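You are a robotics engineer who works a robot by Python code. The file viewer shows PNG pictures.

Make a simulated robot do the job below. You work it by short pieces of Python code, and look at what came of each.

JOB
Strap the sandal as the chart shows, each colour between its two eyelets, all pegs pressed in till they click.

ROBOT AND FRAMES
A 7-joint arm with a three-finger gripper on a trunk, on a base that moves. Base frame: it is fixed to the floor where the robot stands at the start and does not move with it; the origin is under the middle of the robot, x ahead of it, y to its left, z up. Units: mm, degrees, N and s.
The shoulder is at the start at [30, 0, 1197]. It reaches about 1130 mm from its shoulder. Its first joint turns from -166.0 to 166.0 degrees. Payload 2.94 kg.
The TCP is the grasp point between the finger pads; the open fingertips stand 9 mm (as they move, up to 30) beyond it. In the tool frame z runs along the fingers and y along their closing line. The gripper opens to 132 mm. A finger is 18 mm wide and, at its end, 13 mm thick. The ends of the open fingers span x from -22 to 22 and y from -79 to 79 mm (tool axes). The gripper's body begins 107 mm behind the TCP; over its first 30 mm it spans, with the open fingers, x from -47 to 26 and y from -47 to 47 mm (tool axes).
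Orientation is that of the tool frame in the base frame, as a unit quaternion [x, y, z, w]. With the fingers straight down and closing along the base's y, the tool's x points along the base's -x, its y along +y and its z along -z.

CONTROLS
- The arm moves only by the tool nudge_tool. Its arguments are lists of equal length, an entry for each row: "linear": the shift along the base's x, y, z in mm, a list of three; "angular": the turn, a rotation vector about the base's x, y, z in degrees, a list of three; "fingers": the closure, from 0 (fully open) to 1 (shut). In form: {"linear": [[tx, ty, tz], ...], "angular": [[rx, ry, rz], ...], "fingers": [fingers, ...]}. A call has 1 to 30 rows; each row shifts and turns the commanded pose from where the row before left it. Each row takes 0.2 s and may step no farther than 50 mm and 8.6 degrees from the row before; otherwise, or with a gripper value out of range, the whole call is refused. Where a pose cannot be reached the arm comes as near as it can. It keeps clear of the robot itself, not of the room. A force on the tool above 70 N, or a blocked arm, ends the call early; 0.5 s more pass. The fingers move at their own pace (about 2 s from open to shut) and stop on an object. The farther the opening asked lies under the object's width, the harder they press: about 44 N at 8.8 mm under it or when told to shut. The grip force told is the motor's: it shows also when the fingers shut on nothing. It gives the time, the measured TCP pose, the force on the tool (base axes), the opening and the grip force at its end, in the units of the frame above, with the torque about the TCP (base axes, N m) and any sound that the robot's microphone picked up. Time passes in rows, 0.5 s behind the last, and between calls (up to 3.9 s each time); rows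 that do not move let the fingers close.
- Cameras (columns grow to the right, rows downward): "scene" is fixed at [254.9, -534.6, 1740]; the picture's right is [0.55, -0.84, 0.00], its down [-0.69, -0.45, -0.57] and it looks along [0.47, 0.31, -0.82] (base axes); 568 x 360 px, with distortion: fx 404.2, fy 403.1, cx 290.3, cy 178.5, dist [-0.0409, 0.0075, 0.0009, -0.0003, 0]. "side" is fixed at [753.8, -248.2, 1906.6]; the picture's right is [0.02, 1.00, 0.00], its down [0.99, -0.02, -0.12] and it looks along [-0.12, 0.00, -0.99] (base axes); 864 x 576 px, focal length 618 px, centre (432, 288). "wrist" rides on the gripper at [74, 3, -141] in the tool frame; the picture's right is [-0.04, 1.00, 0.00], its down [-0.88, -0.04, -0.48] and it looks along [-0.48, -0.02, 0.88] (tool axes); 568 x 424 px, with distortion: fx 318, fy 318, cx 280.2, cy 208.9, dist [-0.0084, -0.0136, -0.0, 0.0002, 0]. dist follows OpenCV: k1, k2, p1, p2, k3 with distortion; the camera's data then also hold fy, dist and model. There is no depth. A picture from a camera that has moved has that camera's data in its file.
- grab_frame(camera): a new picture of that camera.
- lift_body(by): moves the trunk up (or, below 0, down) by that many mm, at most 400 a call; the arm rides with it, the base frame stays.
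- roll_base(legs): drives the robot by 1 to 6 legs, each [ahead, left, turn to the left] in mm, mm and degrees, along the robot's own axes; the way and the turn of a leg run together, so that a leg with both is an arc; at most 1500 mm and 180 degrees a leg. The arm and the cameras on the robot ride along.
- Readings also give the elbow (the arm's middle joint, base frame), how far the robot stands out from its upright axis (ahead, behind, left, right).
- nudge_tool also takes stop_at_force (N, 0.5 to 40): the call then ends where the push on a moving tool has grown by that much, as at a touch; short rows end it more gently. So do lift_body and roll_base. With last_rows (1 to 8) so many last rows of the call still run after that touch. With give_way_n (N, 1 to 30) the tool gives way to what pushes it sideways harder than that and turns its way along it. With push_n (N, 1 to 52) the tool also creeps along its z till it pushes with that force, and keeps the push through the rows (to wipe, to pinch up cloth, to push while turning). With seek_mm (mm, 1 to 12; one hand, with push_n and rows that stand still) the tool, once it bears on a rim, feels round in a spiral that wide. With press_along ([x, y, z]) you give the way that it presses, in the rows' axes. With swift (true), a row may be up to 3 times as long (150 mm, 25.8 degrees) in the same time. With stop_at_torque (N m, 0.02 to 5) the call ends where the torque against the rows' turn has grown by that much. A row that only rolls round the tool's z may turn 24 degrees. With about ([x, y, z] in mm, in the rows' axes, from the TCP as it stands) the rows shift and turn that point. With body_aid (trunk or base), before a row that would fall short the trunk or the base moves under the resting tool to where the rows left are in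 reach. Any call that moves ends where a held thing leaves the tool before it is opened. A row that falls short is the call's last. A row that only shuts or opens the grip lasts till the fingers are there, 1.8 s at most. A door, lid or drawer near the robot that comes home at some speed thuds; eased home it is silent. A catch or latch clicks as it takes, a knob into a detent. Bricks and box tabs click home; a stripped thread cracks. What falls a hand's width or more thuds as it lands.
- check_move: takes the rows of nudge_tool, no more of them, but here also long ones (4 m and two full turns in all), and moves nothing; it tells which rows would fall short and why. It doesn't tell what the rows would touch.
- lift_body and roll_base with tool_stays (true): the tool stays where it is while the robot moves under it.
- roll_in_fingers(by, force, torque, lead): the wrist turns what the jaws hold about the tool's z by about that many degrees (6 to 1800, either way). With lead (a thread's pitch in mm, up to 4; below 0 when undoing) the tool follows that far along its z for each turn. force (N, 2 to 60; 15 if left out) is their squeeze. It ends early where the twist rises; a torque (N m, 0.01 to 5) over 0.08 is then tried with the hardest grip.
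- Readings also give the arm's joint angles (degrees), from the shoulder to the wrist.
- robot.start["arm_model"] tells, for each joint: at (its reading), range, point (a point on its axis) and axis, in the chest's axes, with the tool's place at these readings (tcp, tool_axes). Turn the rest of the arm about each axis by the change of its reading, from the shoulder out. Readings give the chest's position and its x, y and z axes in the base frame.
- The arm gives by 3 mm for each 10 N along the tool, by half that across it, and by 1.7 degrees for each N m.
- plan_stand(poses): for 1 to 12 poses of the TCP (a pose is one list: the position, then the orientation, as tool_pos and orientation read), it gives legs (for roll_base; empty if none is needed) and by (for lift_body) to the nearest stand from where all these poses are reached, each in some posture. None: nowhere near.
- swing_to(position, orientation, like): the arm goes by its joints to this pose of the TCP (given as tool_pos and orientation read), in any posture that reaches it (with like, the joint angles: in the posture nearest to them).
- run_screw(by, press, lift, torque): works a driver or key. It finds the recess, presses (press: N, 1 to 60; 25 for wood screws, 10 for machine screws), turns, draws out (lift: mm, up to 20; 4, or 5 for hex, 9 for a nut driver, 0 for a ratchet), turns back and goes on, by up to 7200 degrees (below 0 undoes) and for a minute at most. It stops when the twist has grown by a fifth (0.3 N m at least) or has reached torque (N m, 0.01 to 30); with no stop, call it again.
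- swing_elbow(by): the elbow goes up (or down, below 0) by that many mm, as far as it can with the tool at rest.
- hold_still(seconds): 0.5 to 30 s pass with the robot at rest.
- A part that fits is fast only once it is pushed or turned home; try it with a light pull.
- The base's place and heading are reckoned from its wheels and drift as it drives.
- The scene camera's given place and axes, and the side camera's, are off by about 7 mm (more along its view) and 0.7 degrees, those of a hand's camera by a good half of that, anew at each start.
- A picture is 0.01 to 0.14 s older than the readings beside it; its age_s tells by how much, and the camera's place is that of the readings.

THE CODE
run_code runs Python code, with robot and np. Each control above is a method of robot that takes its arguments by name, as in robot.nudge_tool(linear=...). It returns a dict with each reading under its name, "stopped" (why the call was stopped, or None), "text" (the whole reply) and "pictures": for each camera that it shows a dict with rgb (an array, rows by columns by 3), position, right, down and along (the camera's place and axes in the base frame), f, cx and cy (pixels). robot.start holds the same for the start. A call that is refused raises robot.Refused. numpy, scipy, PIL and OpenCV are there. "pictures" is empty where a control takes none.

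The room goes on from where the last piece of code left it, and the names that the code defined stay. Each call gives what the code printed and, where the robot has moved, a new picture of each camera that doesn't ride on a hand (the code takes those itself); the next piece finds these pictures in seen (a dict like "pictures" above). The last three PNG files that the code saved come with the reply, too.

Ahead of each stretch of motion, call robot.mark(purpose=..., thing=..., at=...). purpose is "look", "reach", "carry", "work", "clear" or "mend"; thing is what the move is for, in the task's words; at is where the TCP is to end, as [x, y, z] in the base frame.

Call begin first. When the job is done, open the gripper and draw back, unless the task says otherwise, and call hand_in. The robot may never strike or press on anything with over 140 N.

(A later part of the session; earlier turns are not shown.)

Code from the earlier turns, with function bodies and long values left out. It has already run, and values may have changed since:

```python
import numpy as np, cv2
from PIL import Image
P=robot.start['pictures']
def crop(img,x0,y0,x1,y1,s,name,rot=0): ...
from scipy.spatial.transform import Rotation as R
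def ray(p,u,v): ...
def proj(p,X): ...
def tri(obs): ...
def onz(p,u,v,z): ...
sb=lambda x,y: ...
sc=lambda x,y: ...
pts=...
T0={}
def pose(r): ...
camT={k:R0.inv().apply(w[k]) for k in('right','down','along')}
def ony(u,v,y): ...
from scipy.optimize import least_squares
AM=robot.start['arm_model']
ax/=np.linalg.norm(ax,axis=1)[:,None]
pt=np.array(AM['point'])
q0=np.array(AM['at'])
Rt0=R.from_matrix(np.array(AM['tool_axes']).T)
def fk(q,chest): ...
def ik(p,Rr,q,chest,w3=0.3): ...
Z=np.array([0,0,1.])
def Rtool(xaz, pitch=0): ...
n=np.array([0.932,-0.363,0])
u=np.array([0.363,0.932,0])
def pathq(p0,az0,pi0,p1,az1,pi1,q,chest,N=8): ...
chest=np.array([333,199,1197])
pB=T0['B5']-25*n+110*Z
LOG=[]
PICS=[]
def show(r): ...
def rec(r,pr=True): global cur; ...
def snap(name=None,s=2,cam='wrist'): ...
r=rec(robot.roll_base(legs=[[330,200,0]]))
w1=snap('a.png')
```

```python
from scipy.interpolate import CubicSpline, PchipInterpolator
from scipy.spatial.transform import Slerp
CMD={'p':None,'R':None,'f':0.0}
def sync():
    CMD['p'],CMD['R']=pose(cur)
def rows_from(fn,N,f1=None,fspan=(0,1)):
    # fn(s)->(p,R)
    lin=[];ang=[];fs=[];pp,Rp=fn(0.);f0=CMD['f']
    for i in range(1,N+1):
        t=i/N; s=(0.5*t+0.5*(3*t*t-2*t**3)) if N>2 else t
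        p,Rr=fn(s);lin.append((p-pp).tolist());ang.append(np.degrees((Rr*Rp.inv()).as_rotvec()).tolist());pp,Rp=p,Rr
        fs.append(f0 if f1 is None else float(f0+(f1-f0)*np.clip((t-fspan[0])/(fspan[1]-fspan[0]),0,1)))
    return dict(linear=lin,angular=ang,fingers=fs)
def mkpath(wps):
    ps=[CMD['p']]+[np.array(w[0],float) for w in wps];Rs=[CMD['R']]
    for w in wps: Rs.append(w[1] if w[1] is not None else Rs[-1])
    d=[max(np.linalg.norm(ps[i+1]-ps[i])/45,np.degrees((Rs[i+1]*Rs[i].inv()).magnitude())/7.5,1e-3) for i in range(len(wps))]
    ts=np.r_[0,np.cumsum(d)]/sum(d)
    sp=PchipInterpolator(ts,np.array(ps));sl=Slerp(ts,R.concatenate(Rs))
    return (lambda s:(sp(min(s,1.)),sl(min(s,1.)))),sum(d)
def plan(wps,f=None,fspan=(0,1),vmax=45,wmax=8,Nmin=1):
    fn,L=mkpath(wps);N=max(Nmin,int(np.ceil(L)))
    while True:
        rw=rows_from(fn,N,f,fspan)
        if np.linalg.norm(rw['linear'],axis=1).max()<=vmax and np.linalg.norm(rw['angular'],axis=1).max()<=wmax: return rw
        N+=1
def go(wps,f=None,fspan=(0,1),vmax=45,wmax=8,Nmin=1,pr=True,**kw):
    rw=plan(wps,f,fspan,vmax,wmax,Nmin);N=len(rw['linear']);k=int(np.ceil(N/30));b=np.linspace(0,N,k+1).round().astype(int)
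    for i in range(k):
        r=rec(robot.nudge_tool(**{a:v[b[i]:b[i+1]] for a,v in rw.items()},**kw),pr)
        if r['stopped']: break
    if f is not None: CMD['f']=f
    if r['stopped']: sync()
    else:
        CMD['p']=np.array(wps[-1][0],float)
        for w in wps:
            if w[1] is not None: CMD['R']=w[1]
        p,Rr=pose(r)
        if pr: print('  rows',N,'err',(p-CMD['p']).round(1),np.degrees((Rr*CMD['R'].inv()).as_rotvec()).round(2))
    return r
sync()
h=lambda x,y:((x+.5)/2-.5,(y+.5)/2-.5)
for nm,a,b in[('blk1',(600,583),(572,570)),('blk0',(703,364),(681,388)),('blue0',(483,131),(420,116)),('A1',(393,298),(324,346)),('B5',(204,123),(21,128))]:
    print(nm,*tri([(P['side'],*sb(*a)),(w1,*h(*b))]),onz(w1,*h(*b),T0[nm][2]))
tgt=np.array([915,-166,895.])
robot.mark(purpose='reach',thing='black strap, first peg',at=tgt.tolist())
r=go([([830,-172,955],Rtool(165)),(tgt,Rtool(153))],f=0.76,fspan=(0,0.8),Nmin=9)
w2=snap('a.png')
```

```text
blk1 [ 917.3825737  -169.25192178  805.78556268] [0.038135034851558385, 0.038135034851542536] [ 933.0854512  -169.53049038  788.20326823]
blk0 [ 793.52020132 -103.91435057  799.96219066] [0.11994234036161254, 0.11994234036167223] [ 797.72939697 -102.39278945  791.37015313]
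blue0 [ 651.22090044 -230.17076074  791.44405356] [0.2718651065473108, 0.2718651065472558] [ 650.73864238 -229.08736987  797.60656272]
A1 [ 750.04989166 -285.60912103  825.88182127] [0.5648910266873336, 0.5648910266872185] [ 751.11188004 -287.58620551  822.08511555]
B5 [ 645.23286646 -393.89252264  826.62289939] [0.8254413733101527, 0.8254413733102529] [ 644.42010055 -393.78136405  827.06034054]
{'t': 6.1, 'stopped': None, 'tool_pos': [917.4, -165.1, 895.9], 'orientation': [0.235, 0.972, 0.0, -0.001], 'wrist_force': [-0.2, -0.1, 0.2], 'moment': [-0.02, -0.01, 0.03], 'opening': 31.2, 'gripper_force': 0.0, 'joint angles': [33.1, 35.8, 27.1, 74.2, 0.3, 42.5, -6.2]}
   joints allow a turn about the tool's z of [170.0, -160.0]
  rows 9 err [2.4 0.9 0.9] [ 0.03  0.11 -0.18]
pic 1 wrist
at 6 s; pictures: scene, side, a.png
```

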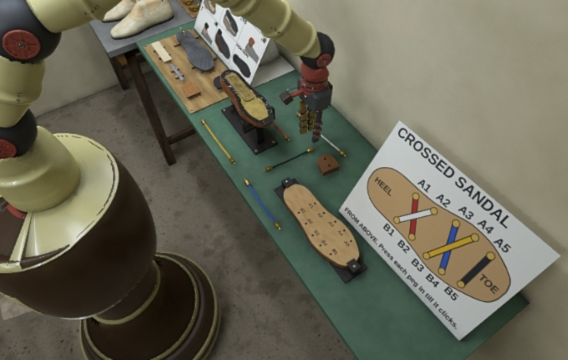

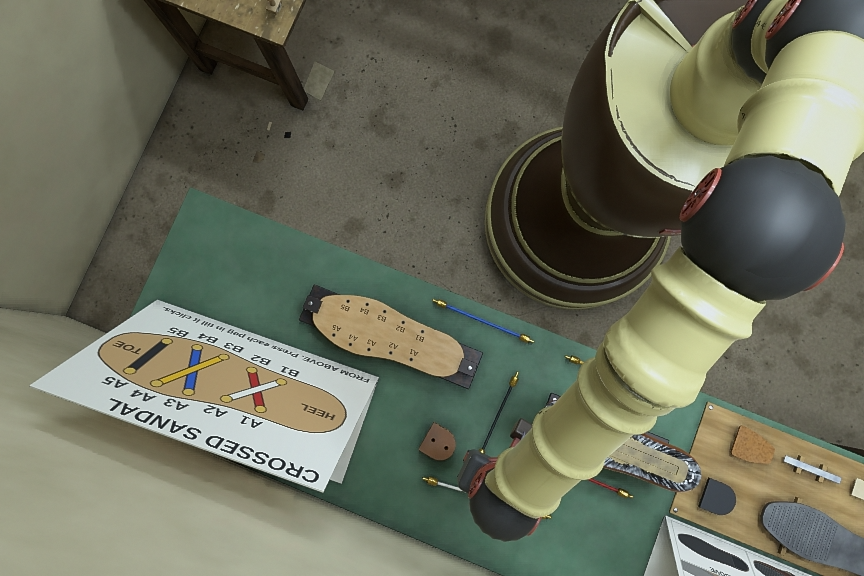

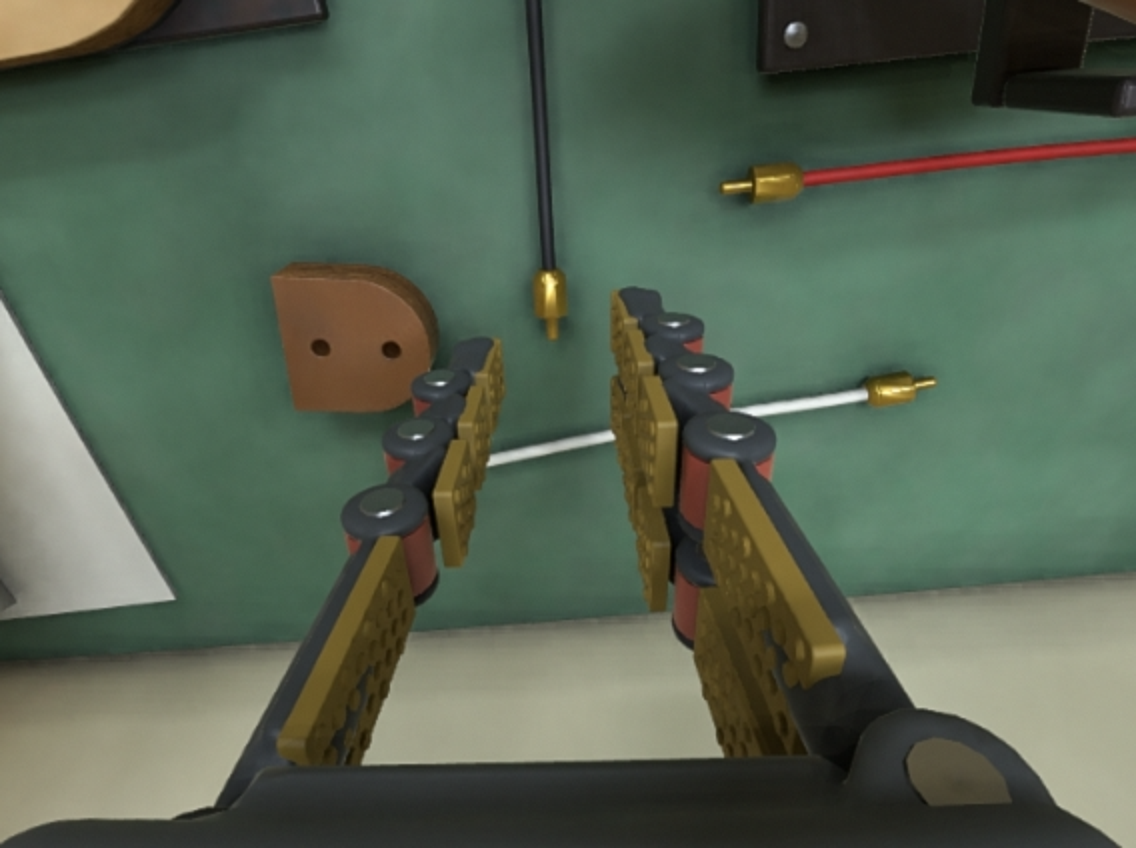

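```python
from PIL import ImageDraw
def zoom(p,x0,y0,x1,y1,s,name,marks=(),gamma=1.0,grid=10):
    a=p['rgb'][y0:y1,x0:x1].astype(float)
    a=(255*(a/255)**gamma).astype(np.uint8)
    im=Image.fromarray(a).resize(((x1-x0)*s,(y1-y0)*s),Image.BICUBIC);d=ImageDraw.Draw(im)
    for x in range((x0//grid+1)*grid,x1,grid):
        X=(x-x0+.5)*s;d.line([X,0,X,8],fill='white');d.text((X+2,8),str(x),fill='white')
    for y in range((y0//grid+1)*grid,y1,grid):
        Y=(y-y0+.5)*s;d.line([0,Y,8,Y],fill='white');d.text((10,Y-5),str(y),fill='white')
    for m in marks:
        X=(m[0]-x0+.5)*s;Y=(m[1]-y0+.5)*s;d.line([X-5,Y,X+5,Y],fill='magenta');d.line([X,Y-5,X,Y+5],fill='magenta')
    im.save(name)
zoom(w2,220,120,340,220,10,'a.png')
zoom(w2,350,70,420,115,16,'b.png')
zoom(w1,180,35,235,75,18,'c.png')
```

```text
at 6 s; pictures: a.png, b.png, c.png
```

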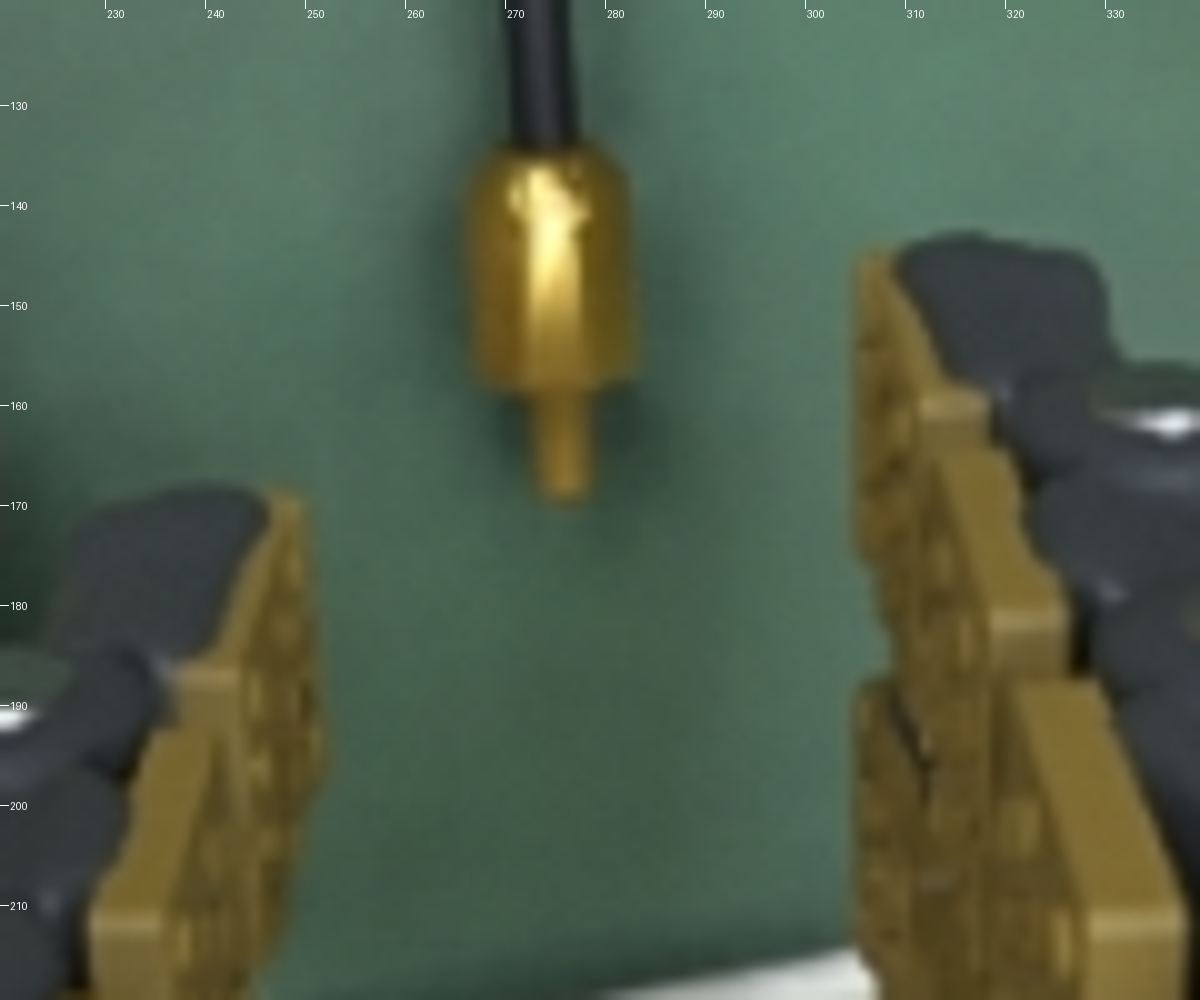

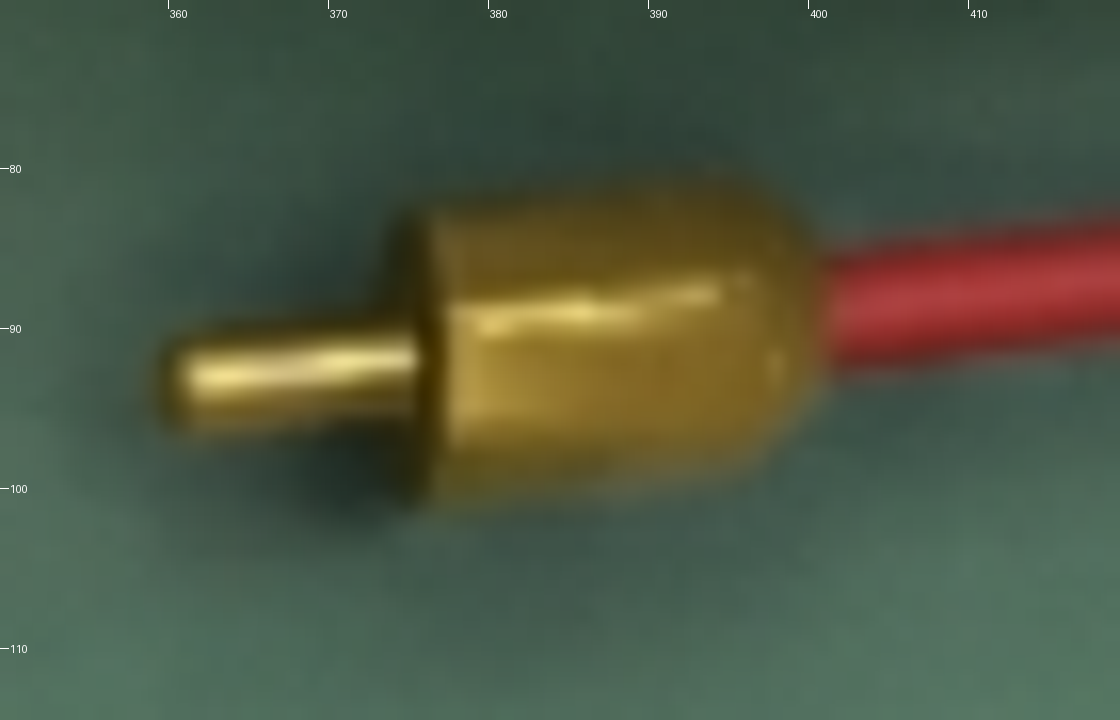

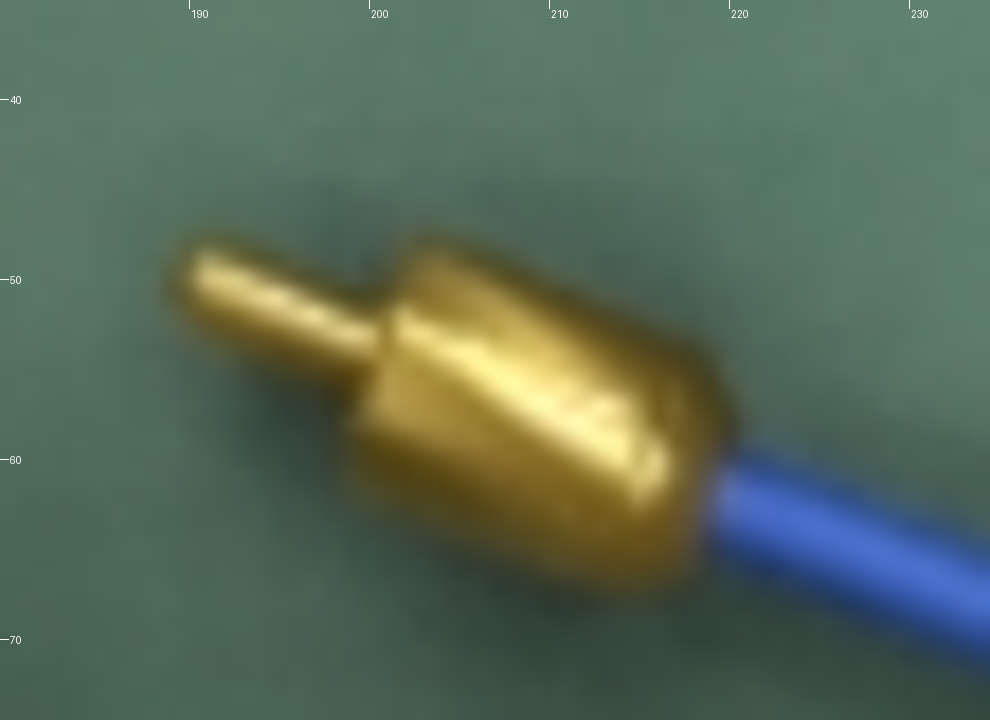

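```python
def spot(p,u0,v0,r=4,dark=True,it=3):
    g=p['rgb'].astype(float).mean(2)
    for _ in range(it):
        x0,y0=int(round(u0)),int(round(v0));ys,xs=np.mgrid[y0-r:y0+r+1,x0-r:x0+r+1]
        ok=(ys>=0)&(xs>=0)&(ys<g.shape[0])&(xs<g.shape[1])&((xs-u0)**2+(ys-v0)**2<=r*r+1)
        a=g[ys[ok],xs[ok]];a=a if not dark else -a
        bg=np.percentile(a,35);wt=np.clip(a-bg-0.25*(a.max()-bg),0,None)
        u0,v0=(wt*xs[ok]).sum()/wt.sum(),(wt*ys[ok]).sum()/wt.sum()
    return u0,v0
w0=P['wrist'];w0['tool']=pose(robot.start);w0['cam']='wrist';w0['pre']=True
S0=P['side'];S0['cam']='side';C0=P['scene'];C0['cam']='scene'
OBS=[]
def add(p,k,uv,sig=0.3): OBS.append((p,k,np.array(uv,float),sig))
EY=[a+str(i) for a in'AB' for i in range(1,6)]
for k in EY+['heelh1','heelh2']:
    add(S0,k,spot(S0,*sb(*pts[k][0]),r=3));add(C0,k,spot(C0,*sc(*pts[k][1]),r=2),0.4)
for k in['clampT','clampH']:
    add(S0,k,spot(S0,*sb(*pts[k][0]),r=3,dark=False),.5);add(C0,k,spot(C0,*sc(*pts[k][1]),r=2,dark=False),0.6)
for k,uv in dict(B5=(21,128),B4=(101,138),B3=(180,167),B2=(265,210),B1=(347,245),A5=(21,267),A4=(94,299),A3=(166,316),A2=(247,326),A1=(324,346),heelh1=(437,551),heelh2=(477,567)).items(): add(w1,k,spot(w1,*h(*uv),r=5))
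add(w1,'clampH',spot(w1,*h(531,374),r=5,dark=False),.6)
add(w1,'bolt2',spot(w1,*h(751,519),r=4,dark=False),.6);add(w2,'bolt2',spot(w2,*h(795,35),r=8,dark=False),1.)
add(S0,'bolt2',spot(S0,*sb(788,518),r=3,dark=False),.7);add(C0,'bolt2',spot(C0,*sc(308,271),r=2,dark=False),.7)
for k,uv in dict(heelh1=(320,347),heelh2=(391,350)).items(): add(w2,k,spot(w2,*h(*uv),r=7),.5)
for k,uv in dict(B5=(535,665),B4=(587,671),B3=(633,682),B2=(680,701),B1=(727,716),A5=(505,724),A4=(547,739),A3=(593,746),A2=(645,750)).items(): add(w0,k,spot(w0,*h(*uv),r=3),.4)
# pin tips (hand read)
for k,l in dict(blk1t=[(w2,(275.8,170.2)),(w1,h(564,586)),(S0,sb(590,612))],red0t=[(w2,(359.3,93.7)),(w1,h(684,561)),(S0,sb(724,575)),(C0,sc(362,267))],wh1t=[(w2,h(936,382)),(w1,h(743,677)),(S0,sb(815,773)),(C0,sc(385,174))],
   blue0t=[(w1,(189.2,49.5)),(S0,(431.8,299.4)),(w0,h(752,626)),(C0,sc(332,560))],blue1t=[(w1,h(768,261)),(S0,(534,341.5))],blk0t=[(w1,h(697,358)),(S0,sb(713,335)),(C0,sc(276,365))],wh0t=[(w1,h(425,615)),(S0,sb(427,656)),(C0,sc(548,320))]).items():
    for p,uv in l: add(p,k,uv,.8)
# finger corners in the tool frame: (opening, x, side, uv)
FO=[(31.2,9,-1,(249.8,168.6)),(31.2,22,1,(305.3,144.3)),(31.2,4,1,(305.0,175.5)),(31.2,-4,1,(305.3,188.0)),(31.2,-9,-1,(252.2,198.5)),
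    (132.1,9,-1,(149.3,187.2)),(132.1,-9,-1,(156.6,215.5)),(132.1,22,1,(411.3,154.2)),(132.1,4,1,(405.7,186)),(132.1,-4,1,(404.3,201.2)),(132.1,-22,1,(398.8,229))]
def corr(c,x):
    Rm=R.from_rotvec(np.radians(x[3:6]));d={k:c[k] for k in('f','cx','cy','fy','dist') if k in c}
    for k in('right','down','along'): d[k]=Rm.apply(c[k])
    d['position']=np.array(c['position'])+x[:3];return d
CAL={'wrist':np.zeros(6),'side':np.zeros(6),'scene':np.zeros(6),'base':np.zeros(3)}
def cam(p,C=None):
    C=C or CAL
    if p['cam']!='wrist': return corr(p,C[p['cam']])
    # nominal mount relative to the tool, camera place as given in the picture
    Rn=R.from_matrix(np.stack([p['right'],p['down'],p['along']],1))*R.from_matrix(np.stack([camT['right'],camT['down'],camT['along']],1)).inv()
    tp=np.array(p['position'])-Rn.apply(camT['position'])
    c=corr(camT,C['wrist'])
    if p.get('pre'):
        Rb=R.from_rotvec([0,0,np.radians(C['base'][2])]);Rn=Rb*Rn;tp=Rb.apply(tp)+[C['base'][0],C['base'][1],0]
    for k in('right','down','along'): c[k]=Rn.apply(c[k])
    c['position']=tp+Rn.apply(c['position']);return c
PT={}
def BA(pr=True):
    ks=sorted({o[1] for o in OBS})
    for k in ks:
        if k not in PT: PT[k]=tri([(cam(o[0]),*o[2]) for o in OBS if o[1]==k])[0]
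    ims={id(o[0]):o[0] for o in OBS};iw=[i for i in ims if ims[i]['cam']=='wrist']
    def un(x): return {'wrist':x[:6],'side':x[6:12],'scene':x[12:18],'base':x[18:21]},x[21],dict(zip(ks,x[22:22+3*len(ks)].reshape(-1,3))),dict(zip(iw,x[22+3*len(ks):].reshape(-1,6)))
    grp={i:[o for o in OBS if id(o[0])==i] for i in ims}
    def f(x,det=False):
        C,zt,X,D=un(x);res=[]
        for i,os in grp.items():
            c=cam(ims[i],C)
            if i in D: c=corr(c,D[i]);res.append(D[i]/[.4,.4,.4,.08,.08,.08])
            e=proj(c,np.array([X[o[1]] for o in os]))-np.array([o[2] for o in os])
            if det: print(ims[i]['cam'],len(os),'rms',np.sqrt((e**2).mean()).round(2),[(o[1],ee.round(1).tolist()) for o,ee in zip(os,e) if np.abs(ee).max()>2.5*o[3]],D[i].round(2) if i in D else '')
            res.append((e/np.array([o[3] for o in os])[:,None]).ravel())
        c=corr(camT,C['wrist'])
        e=proj(c,np.array([[xx,s*op/2,9 if op>100 else zt] for op,xx,s,_ in FO]))-np.array([o[3] for o in FO])
        if det: print('fingers',e.round(1).tolist())
        res.append(e.ravel()/1.0)
        res+=[C['wrist']/[2.5,2.5,3,.4,.4,.4],C['side']/[5,5,8,.6,.6,.6],C['scene']/[6,6,7,.6,.6,.6],C['base']/[5,5,.4]]
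        zs=np.array([X[k][2] for k in EY]);res.append((zs-zs.mean())/.15)
        zs=np.array([X[k][2] for k in ks if k.endswith('t') and k[-2] in'01']);res.append((zs-zs.mean())/.4)
        return np.concatenate(res)
    x=np.r_[CAL['wrist'],CAL['side'],CAL['scene'],CAL['base'],28,np.array([PT[k] for k in ks]).ravel(),np.zeros(6*len(iw))]
    s=least_squares(f,x,loss='soft_l1',f_scale=2,max_nfev=25)
    C,zt,X,D=un(s.x);CAL.update(C);PT.update(X)
    if pr:
        f(s.x,True);print({k:v.round(2) for k,v in C.items()},'tip z',zt)
        for k in ks: print(k,PT[k].round(1))
BA()
```

```text
side 22 rms 0.2 [] 
scene 20 rms 0.22 [] 
wrist 21 rms 0.23 [] [-0.01 -0.19 -0.22 -0.04  0.04  0.  ]
wrist 6 rms 0.33 [] [ 0.03  0.17  0.17  0.03 -0.01 -0.02]
wrist 10 rms 0.08 [] [-0.    0.01  0.05  0.01 -0.02 -0.  ]
fingers [[0.2, 0.6], [-0.3, 0.4], [0.1, -0.1], [-0.1, 0.2], [0.3, -0.8], [-0.1, -0.4], [0.4, 1.6], [-0.1, -1.4], [0.2, 0.5], [-0.7, -0.8], [0.2, 0.5]]
{'wrist': array([-0.01,  0.42,  0.47,  0.06,  0.26, -0.16]), 'side': array([  0.5 ,   1.49, -10.25,  -0.01,   0.26,   0.06]), 'scene': array([-5.86, -1.17,  4.65,  0.26, -0.14, -0.  ]), 'base': array([-0.3 ,  1.69, -0.03])} tip z 28.788143826115473
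A1 [ 746.2 -283.3  831. ]
A2 [ 734.  -318.2  831. ]
A3 [ 727.5 -355.6  831. ]
A4 [ 718.  -387.2  831. ]
A5 [ 701.2 -415.8  831. ]
B1 [ 698.9 -262.9  831. ]
B2 [ 682.2 -295.9  831. ]
B3 [ 662.8 -327.6  831. ]
B4 [ 649.7 -357.7  831. ]
B5 [ 643.4 -390.8  831. ]
blk0t [771.2 -97.7 805.9]
blk1t [ 927.5 -175.3  805.9]
blue0t [ 641.6 -244.8  805.9]
blue1t [720.4 -65.9 805.9]
bolt2 [874.4 -60.6 810.1]
clampH [ 762.4 -183.   834.9]
clampT [ 645.5 -453.8  834.3]
heelh1 [ 883.8 -248.5  818.2]
heelh2 [ 897.4 -226.6  818.2]
red0t [907.6 -97.8 806. ]
wh0t [ 949.  -268.5  805.8]
wh1t [1018.4  -50.6  805.9]
at 6 s; pictures: none, as the robot has not moved
```

```python
c2=cam(w2)
t=onz(c2,359.3,93.7,806)
for nm,uv in dict(sh=(375.5,92),cyl=(395,89.8),dome=(401,89)).items(): print(nm,np.linalg.norm(onz(c2,*uv,806)-t))
d=lambda c,X:(X-c['position'])@c['along']
print('barrel',16.6*d(c2,onz(c2,275,148,806))/318,'pin',5.6*d(c2,onz(c2,275,164,806))/318,'cord',6.9*d(c2,onz(c2,274,128,806))/318)
a=onz(c2,275.8,170.2,806);b=onz(c2,274.3,135.5,806);print(a,b,np.degrees(np.arctan2(*(b-a)[[1,0]])))
for uv in[(273.7,125),(272,80),(269.7,40),(266.8,5)]: print(onz(c2,*uv,803))
print(cur['tool_pos'])
print('eyelet dia',)
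zoom(w1,0,50,190,185,7,'a.png')
```

```text
sh 11.05287998795412
cyl 24.302384758317057
dome 28.363392567123196
barrel 12.326743793740697 pin 4.26265178693319 cord 4.971699134512819
[ 927.62933159 -176.00735948  806.        ] [ 903.68999462 -163.59326227  806.        ] 152.59033528612244
[ 897.46342007 -160.5792363   803.        ]
[ 870.37640301 -146.34058396  803.        ]
[ 848.63142598 -135.49045018  803.        ]
[ 830.99988976 -127.30892378  803.        ]
[917.4, -165.1, 895.9]
eyelet dia
at 6 s; pictures: a.png
```

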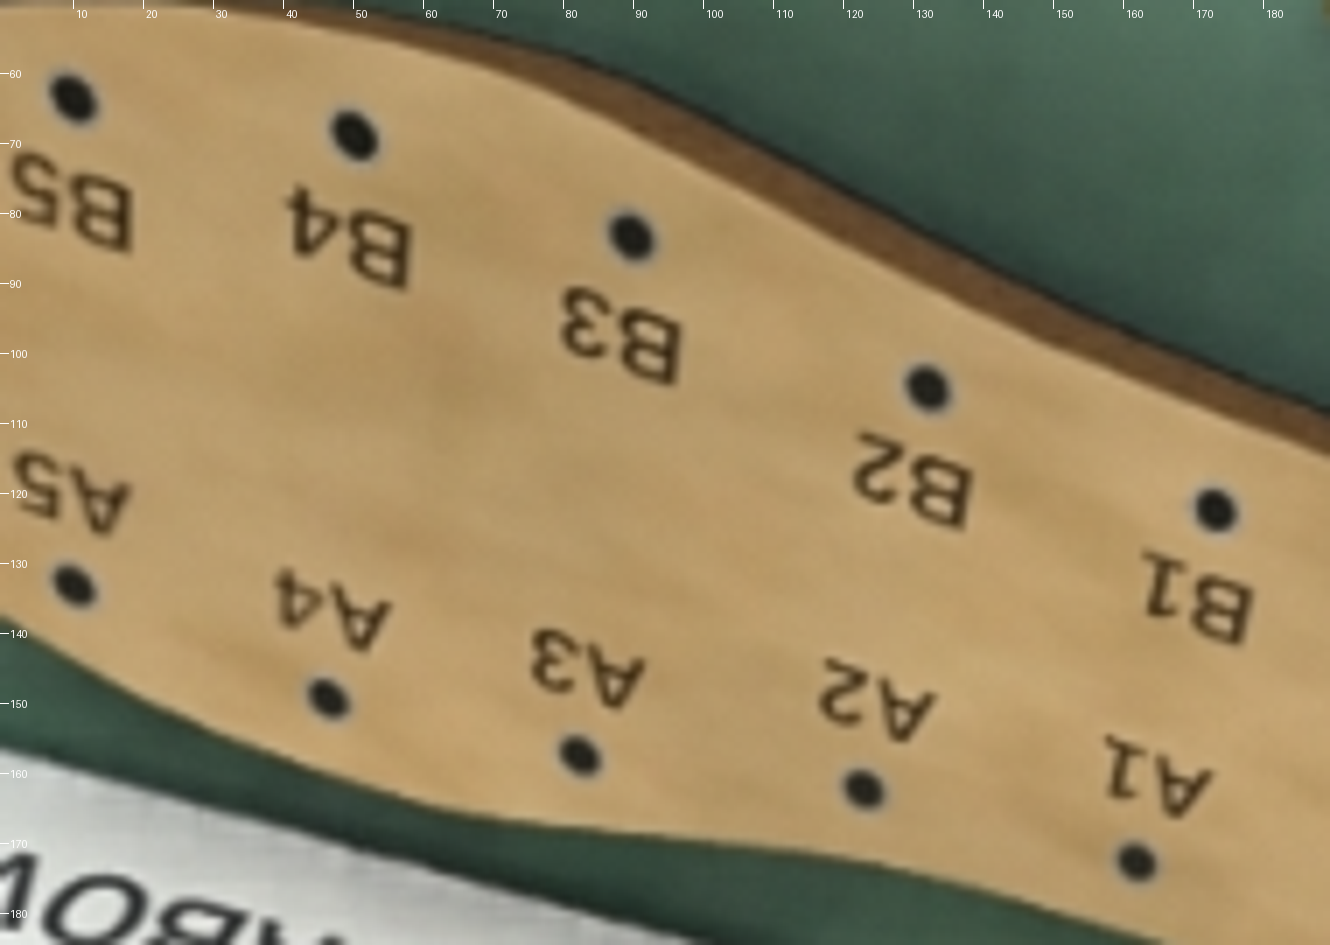

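```python
def azv(a): return np.array([np.cos(np.radians(a)),np.sin(np.radians(a)),0])
def tcam(): return corr(camT,CAL['wrist'])
sync()
az=152.6;tip=np.array([927.6,-175.7,806]);g=tip+28.5*azv(az)
robot.mark(purpose='reach',thing='black strap, first peg',at=[g[0],g[1],831])
r=go([([g[0],g[1],868],Rtool(az)),([g[0],g[1],840],None)],f=0.82,Nmin=5)
w3=snap()
c=cam(w3);zoom(w3,220,120,340,260,8,'a.png',proj(c,[tip,tip+11*azv(az),tip+25*azv(az)]))
```

```text
{'t': 8.6, 'stopped': None, 'tool_pos': [899.4, -163.1, 840.8], 'orientation': [0.235, 0.972, 0.0, -0.002], 'wrist_force': [0.8, 0.3, -0.2], 'moment': [-0.01, -0.02, 0.01], 'opening': 23.2, 'gripper_force': 0.1, 'joint angles': [33.7, 38.6, 29.6, 74.4, 0.1, 37.3, -6.7]}
   joints allow a turn about the tool's z of [170.0, -160.0]
  rows 5 err [-2.9 -0.5  0.8] [0.05 0.22 0.22]
pic 2 wrist
at 9 s; pictures: scene, side, a.png
```

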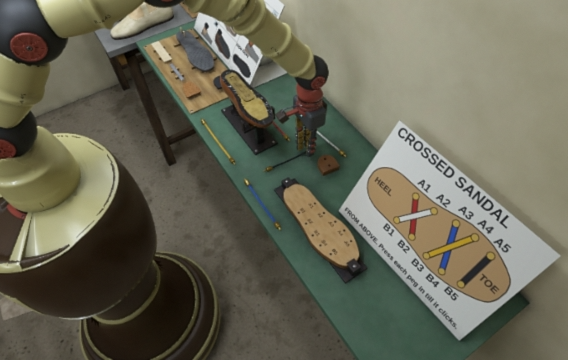

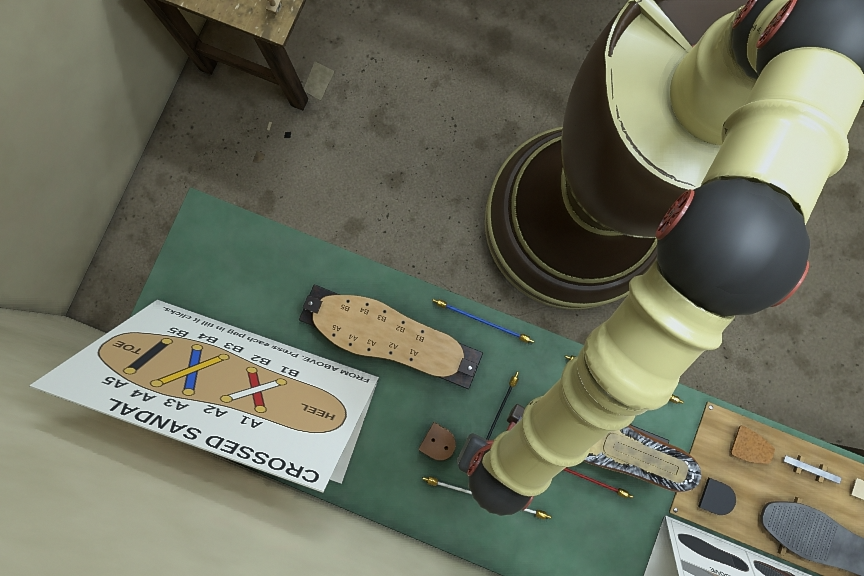

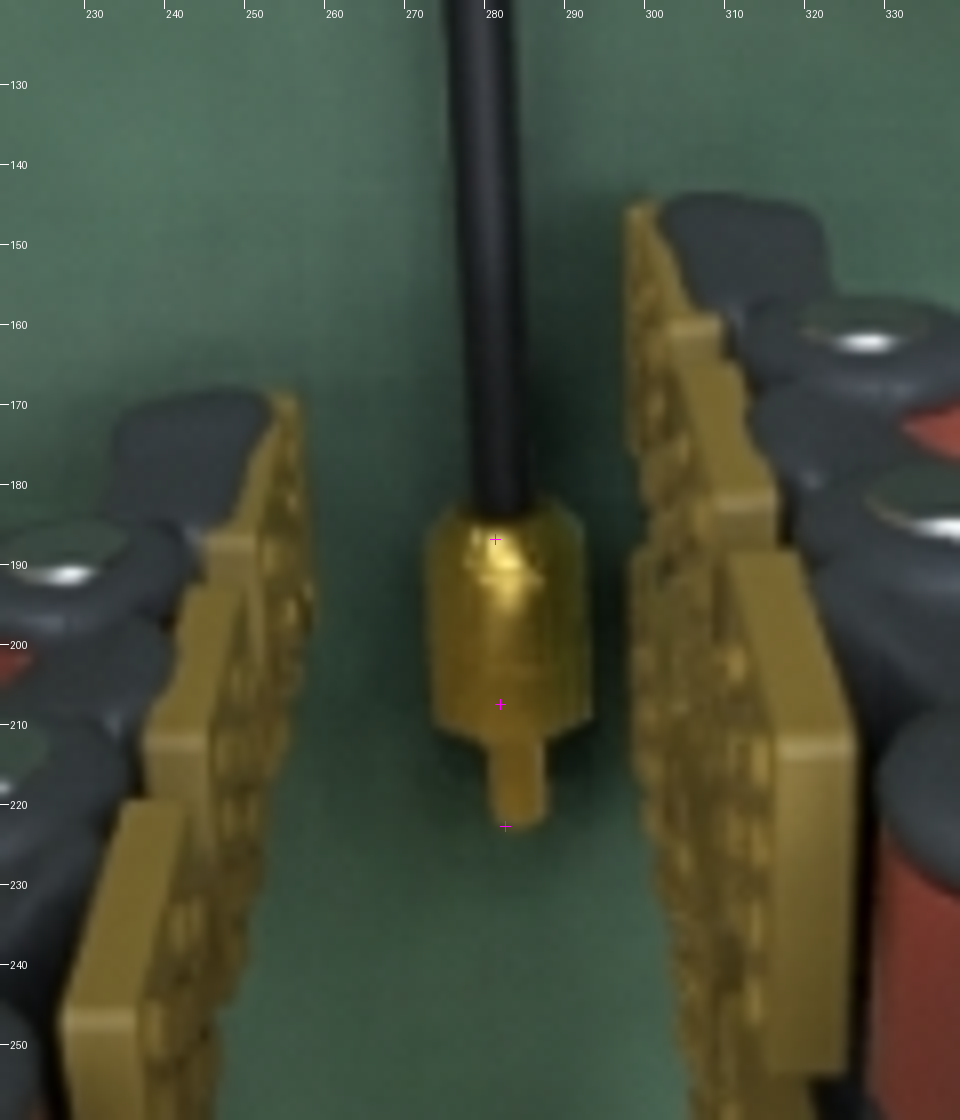

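```python
add(w3,'blk1t',(284.2,222.8),.6)
tp=onz(c,284.2,222.8,806);rear=onz(c,282,186,806);print(tp,rear,np.degrees(np.arctan2(*(rear-tp)[[1,0]])))
g=tp+28.5*azv(152.6);sync();print(g,CMD['p'])
dxy=(g-CMD['p'])*[1,1,0]
lin=[(dxy*.6+[0,0,-4]).tolist(),(dxy*.4+[0,0,-3]).tolist()]+[[0,0,-1.2]]*7+[[0,0,1.2]]
r=rec(robot.nudge_tool(linear=lin,angular=[[0,0,0]]*len(lin),fingers=[.82]*len(lin),stop_at_force=3,last_rows=1))
print(r['text'])
w4=snap();zoom(w4,220,120,340,260,8,'a.png')
```

```text
[ 928.07636185 -174.84727813  806.        ] [ 905.05688334 -163.56938092  806.        ] 153.89845230722216
[ 902.77362338 -161.73158426  806.        ] [ 899.4 -163.1  840.8]
{'t': 11.5, 'stopped': None, 'tool_pos': [903.3, -159.7, 830.7], 'orientation': [0.235, 0.972, 0.0, -0.002], 'wrist_force': [0.3, 0.3, 0.3], 'moment': [0.01, 0.02, -0.01], 'opening': 23.2, 'gripper_force': 0.0, 'joint angles': [33.3, 39.7, 29.8, 73.7, 0.1, 36.6, -6.3]}
   joints allow a turn about the tool's z of [170.0, -160.0]
   a touch in row 8; it went on from row 10 
t: 11.5
tool_pos: [903.3, -159.7, 830.7]
orientation: [0.235, 0.972, 0.0, -0.002]
wrist_force: [0.3, 0.3, 0.3]
moment: [0.01, 0.02, -0.01]
opening: 23.2
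gripper_force: 0.0
joint angles: [33.3, 39.7, 29.8, 73.7, 0.1, 36.6, -6.3]
elbow: [662.1, -3.3, 1408.0]
joints allow a turn about the tool's z of: [170.0, -160.0]
a touch in row 8; it went on from row 10
trunk travel left (down, up): [-261.0, 279.0]
robot x, y, heading: [326.2, 199.3, -0.0]
stands out: [643.0, 295.0, 282.0, 421.0]
chest position: [332.0, 194.2, 1197.0]
chest axes: [[1.0, 0.0009, -0.0052], [-0.0009, 1.0, 0.0021], [0.0052, -0.0021, 1.0]]
pic 3 wrist
at 12 s; pictures: scene, side, a.png
```

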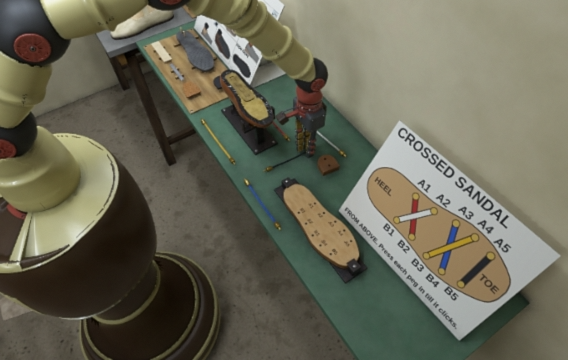

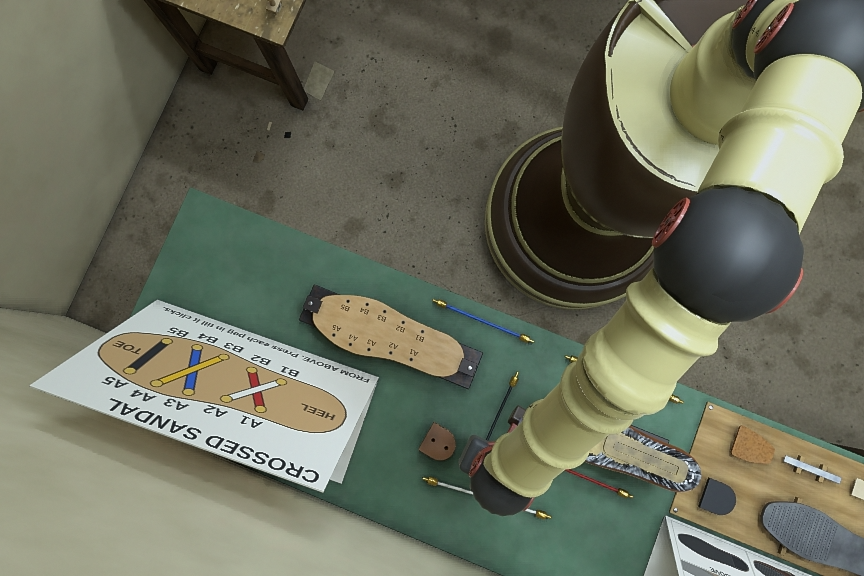

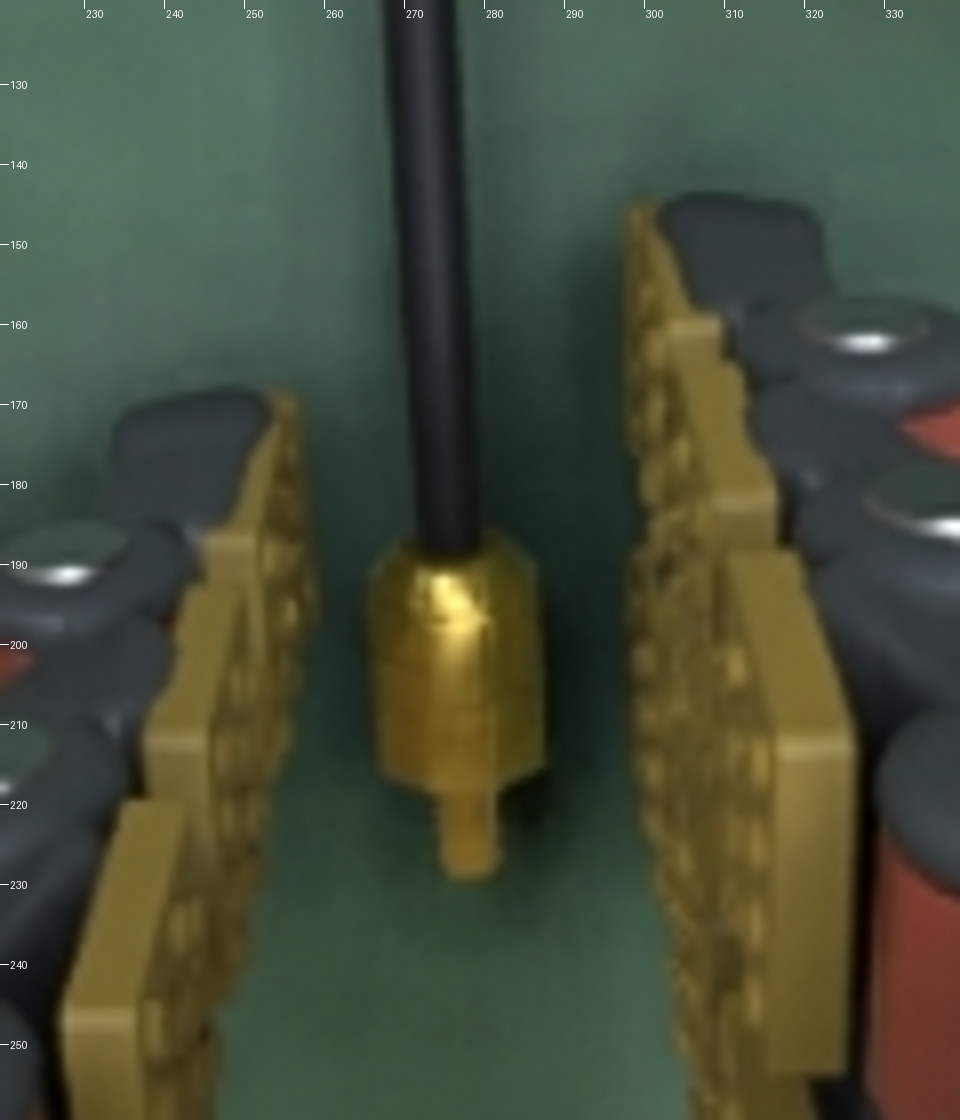

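```python
def tz(uv,z):
    o,d=ray(tcam(),*uv);return o+d*(z-o[2])/d[2]
print('tip in tool',tz((278,229.7),24.7))
sync()
def hold(f,nrow=1,pr=True):
    CMD['f']=f
    return rec(robot.nudge_tool(linear=[[0,0,0]]*nrow,angular=[[0,0,0]]*nrow,fingers=[f]*nrow),pr)
robot.mark(purpose='reach',thing='black strap, first peg',at=CMD['p'].tolist())
r=hold(0.94,2)
w5=snap();zoom(w5,220,120,340,260,8,'a.png')
```

```text
tip in tool [-29.32992168  -1.3367929   24.7       ]
{'t': 12.9, 'stopped': None, 'tool_pos': [903.7, -159.9, 830.3], 'orientation': [0.234, 0.972, -0.002, 0.001], 'wrist_force': [0.1, 0.6, 1.9], 'moment': [-0.03, 0.0, -0.03], 'opening': 12.3, 'gripper_force': 18.1, 'joint angles': [33.2, 39.6, 29.9, 73.8, -0.1, 36.3, -6.0]}
   mean force [0.06, -0.05, 0.03]
   joints allow a turn about the tool's z of [170.0, -160.0]
pic 4 wrist
at 13 s; pictures: scene, side, a.png
```

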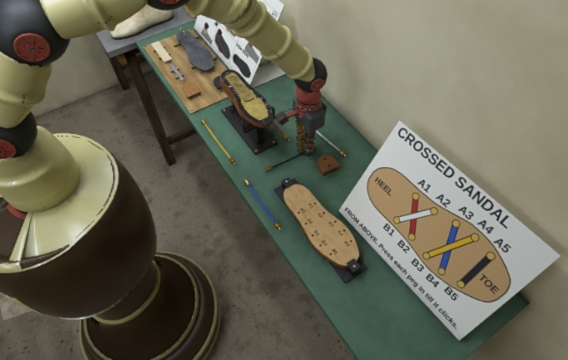

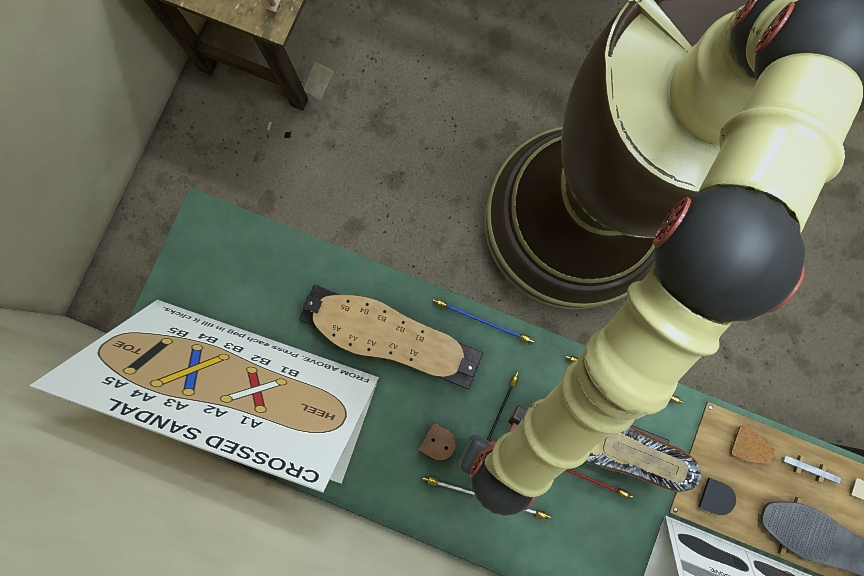

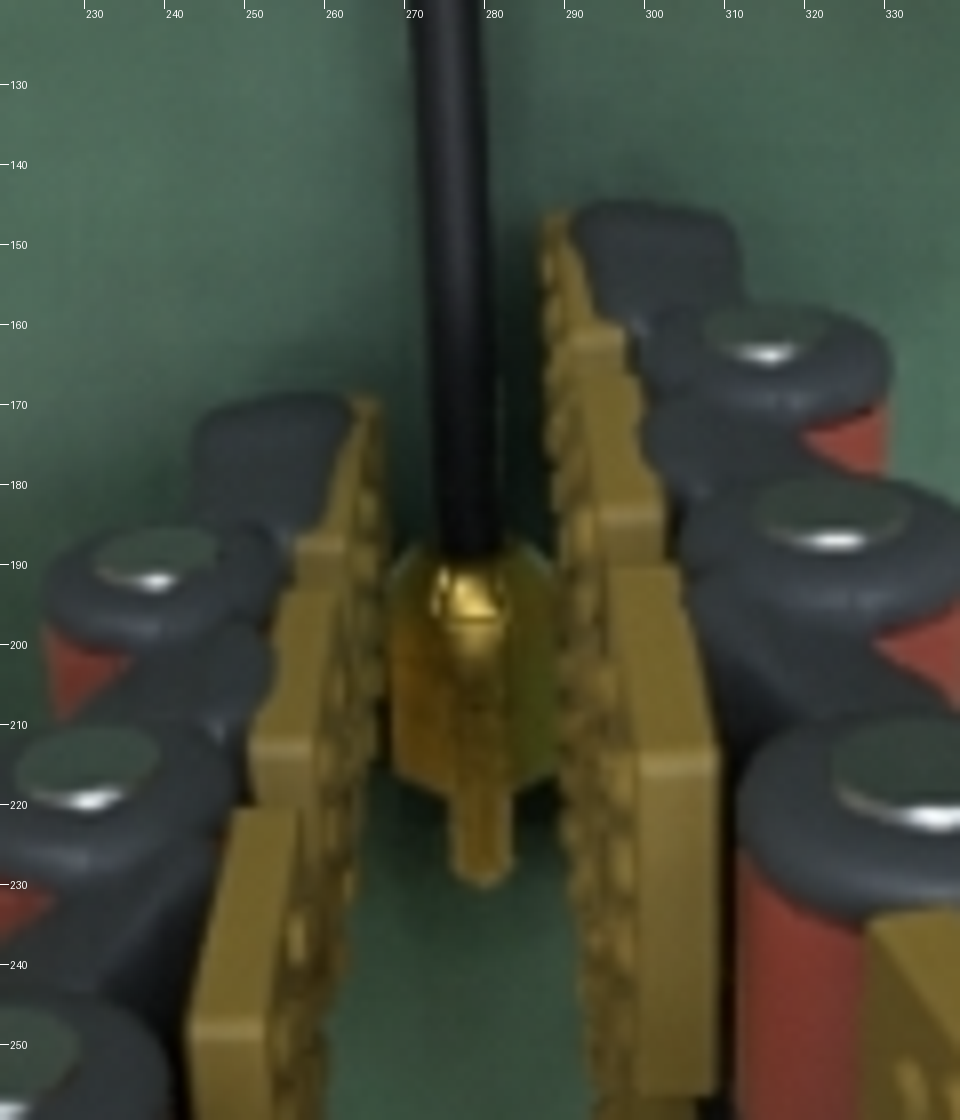

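```python
sync()
robot.mark(purpose='carry',thing='black strap',at=[840,-175,975])
p=CMD['p']
r=go([(p+[-3,1,35],None),([840,-175,975],None)],vmax=35)
w6=snap('a.png')
sc_=snap(cam='scene');zoom(sc_,230,70,350,200,8,'b.png')
```

```text
{'t': 14.6, 'stopped': None, 'tool_pos': [841.1, -176.0, 973.6], 'orientation': [0.234, 0.972, -0.002, 0.002], 'wrist_force': [0.7, 1.0, -0.2], 'moment': [-0.02, 0.0, 0.0], 'opening': 12.3, 'gripper_force': 17.7, 'joint angles': [37.7, 22.7, 28.2, 84.6, 0.0, 44.0, -10.5]}
   joints allow a turn about the tool's z of [180.0, -160.0]
  rows 6 err [ 1.1 -1.  -1.4] [-0.03 -0.11  0.  ]
pic 5 wrist
pic 6 scene
at 16 s; pictures: scene, side, a.png, b.png
```

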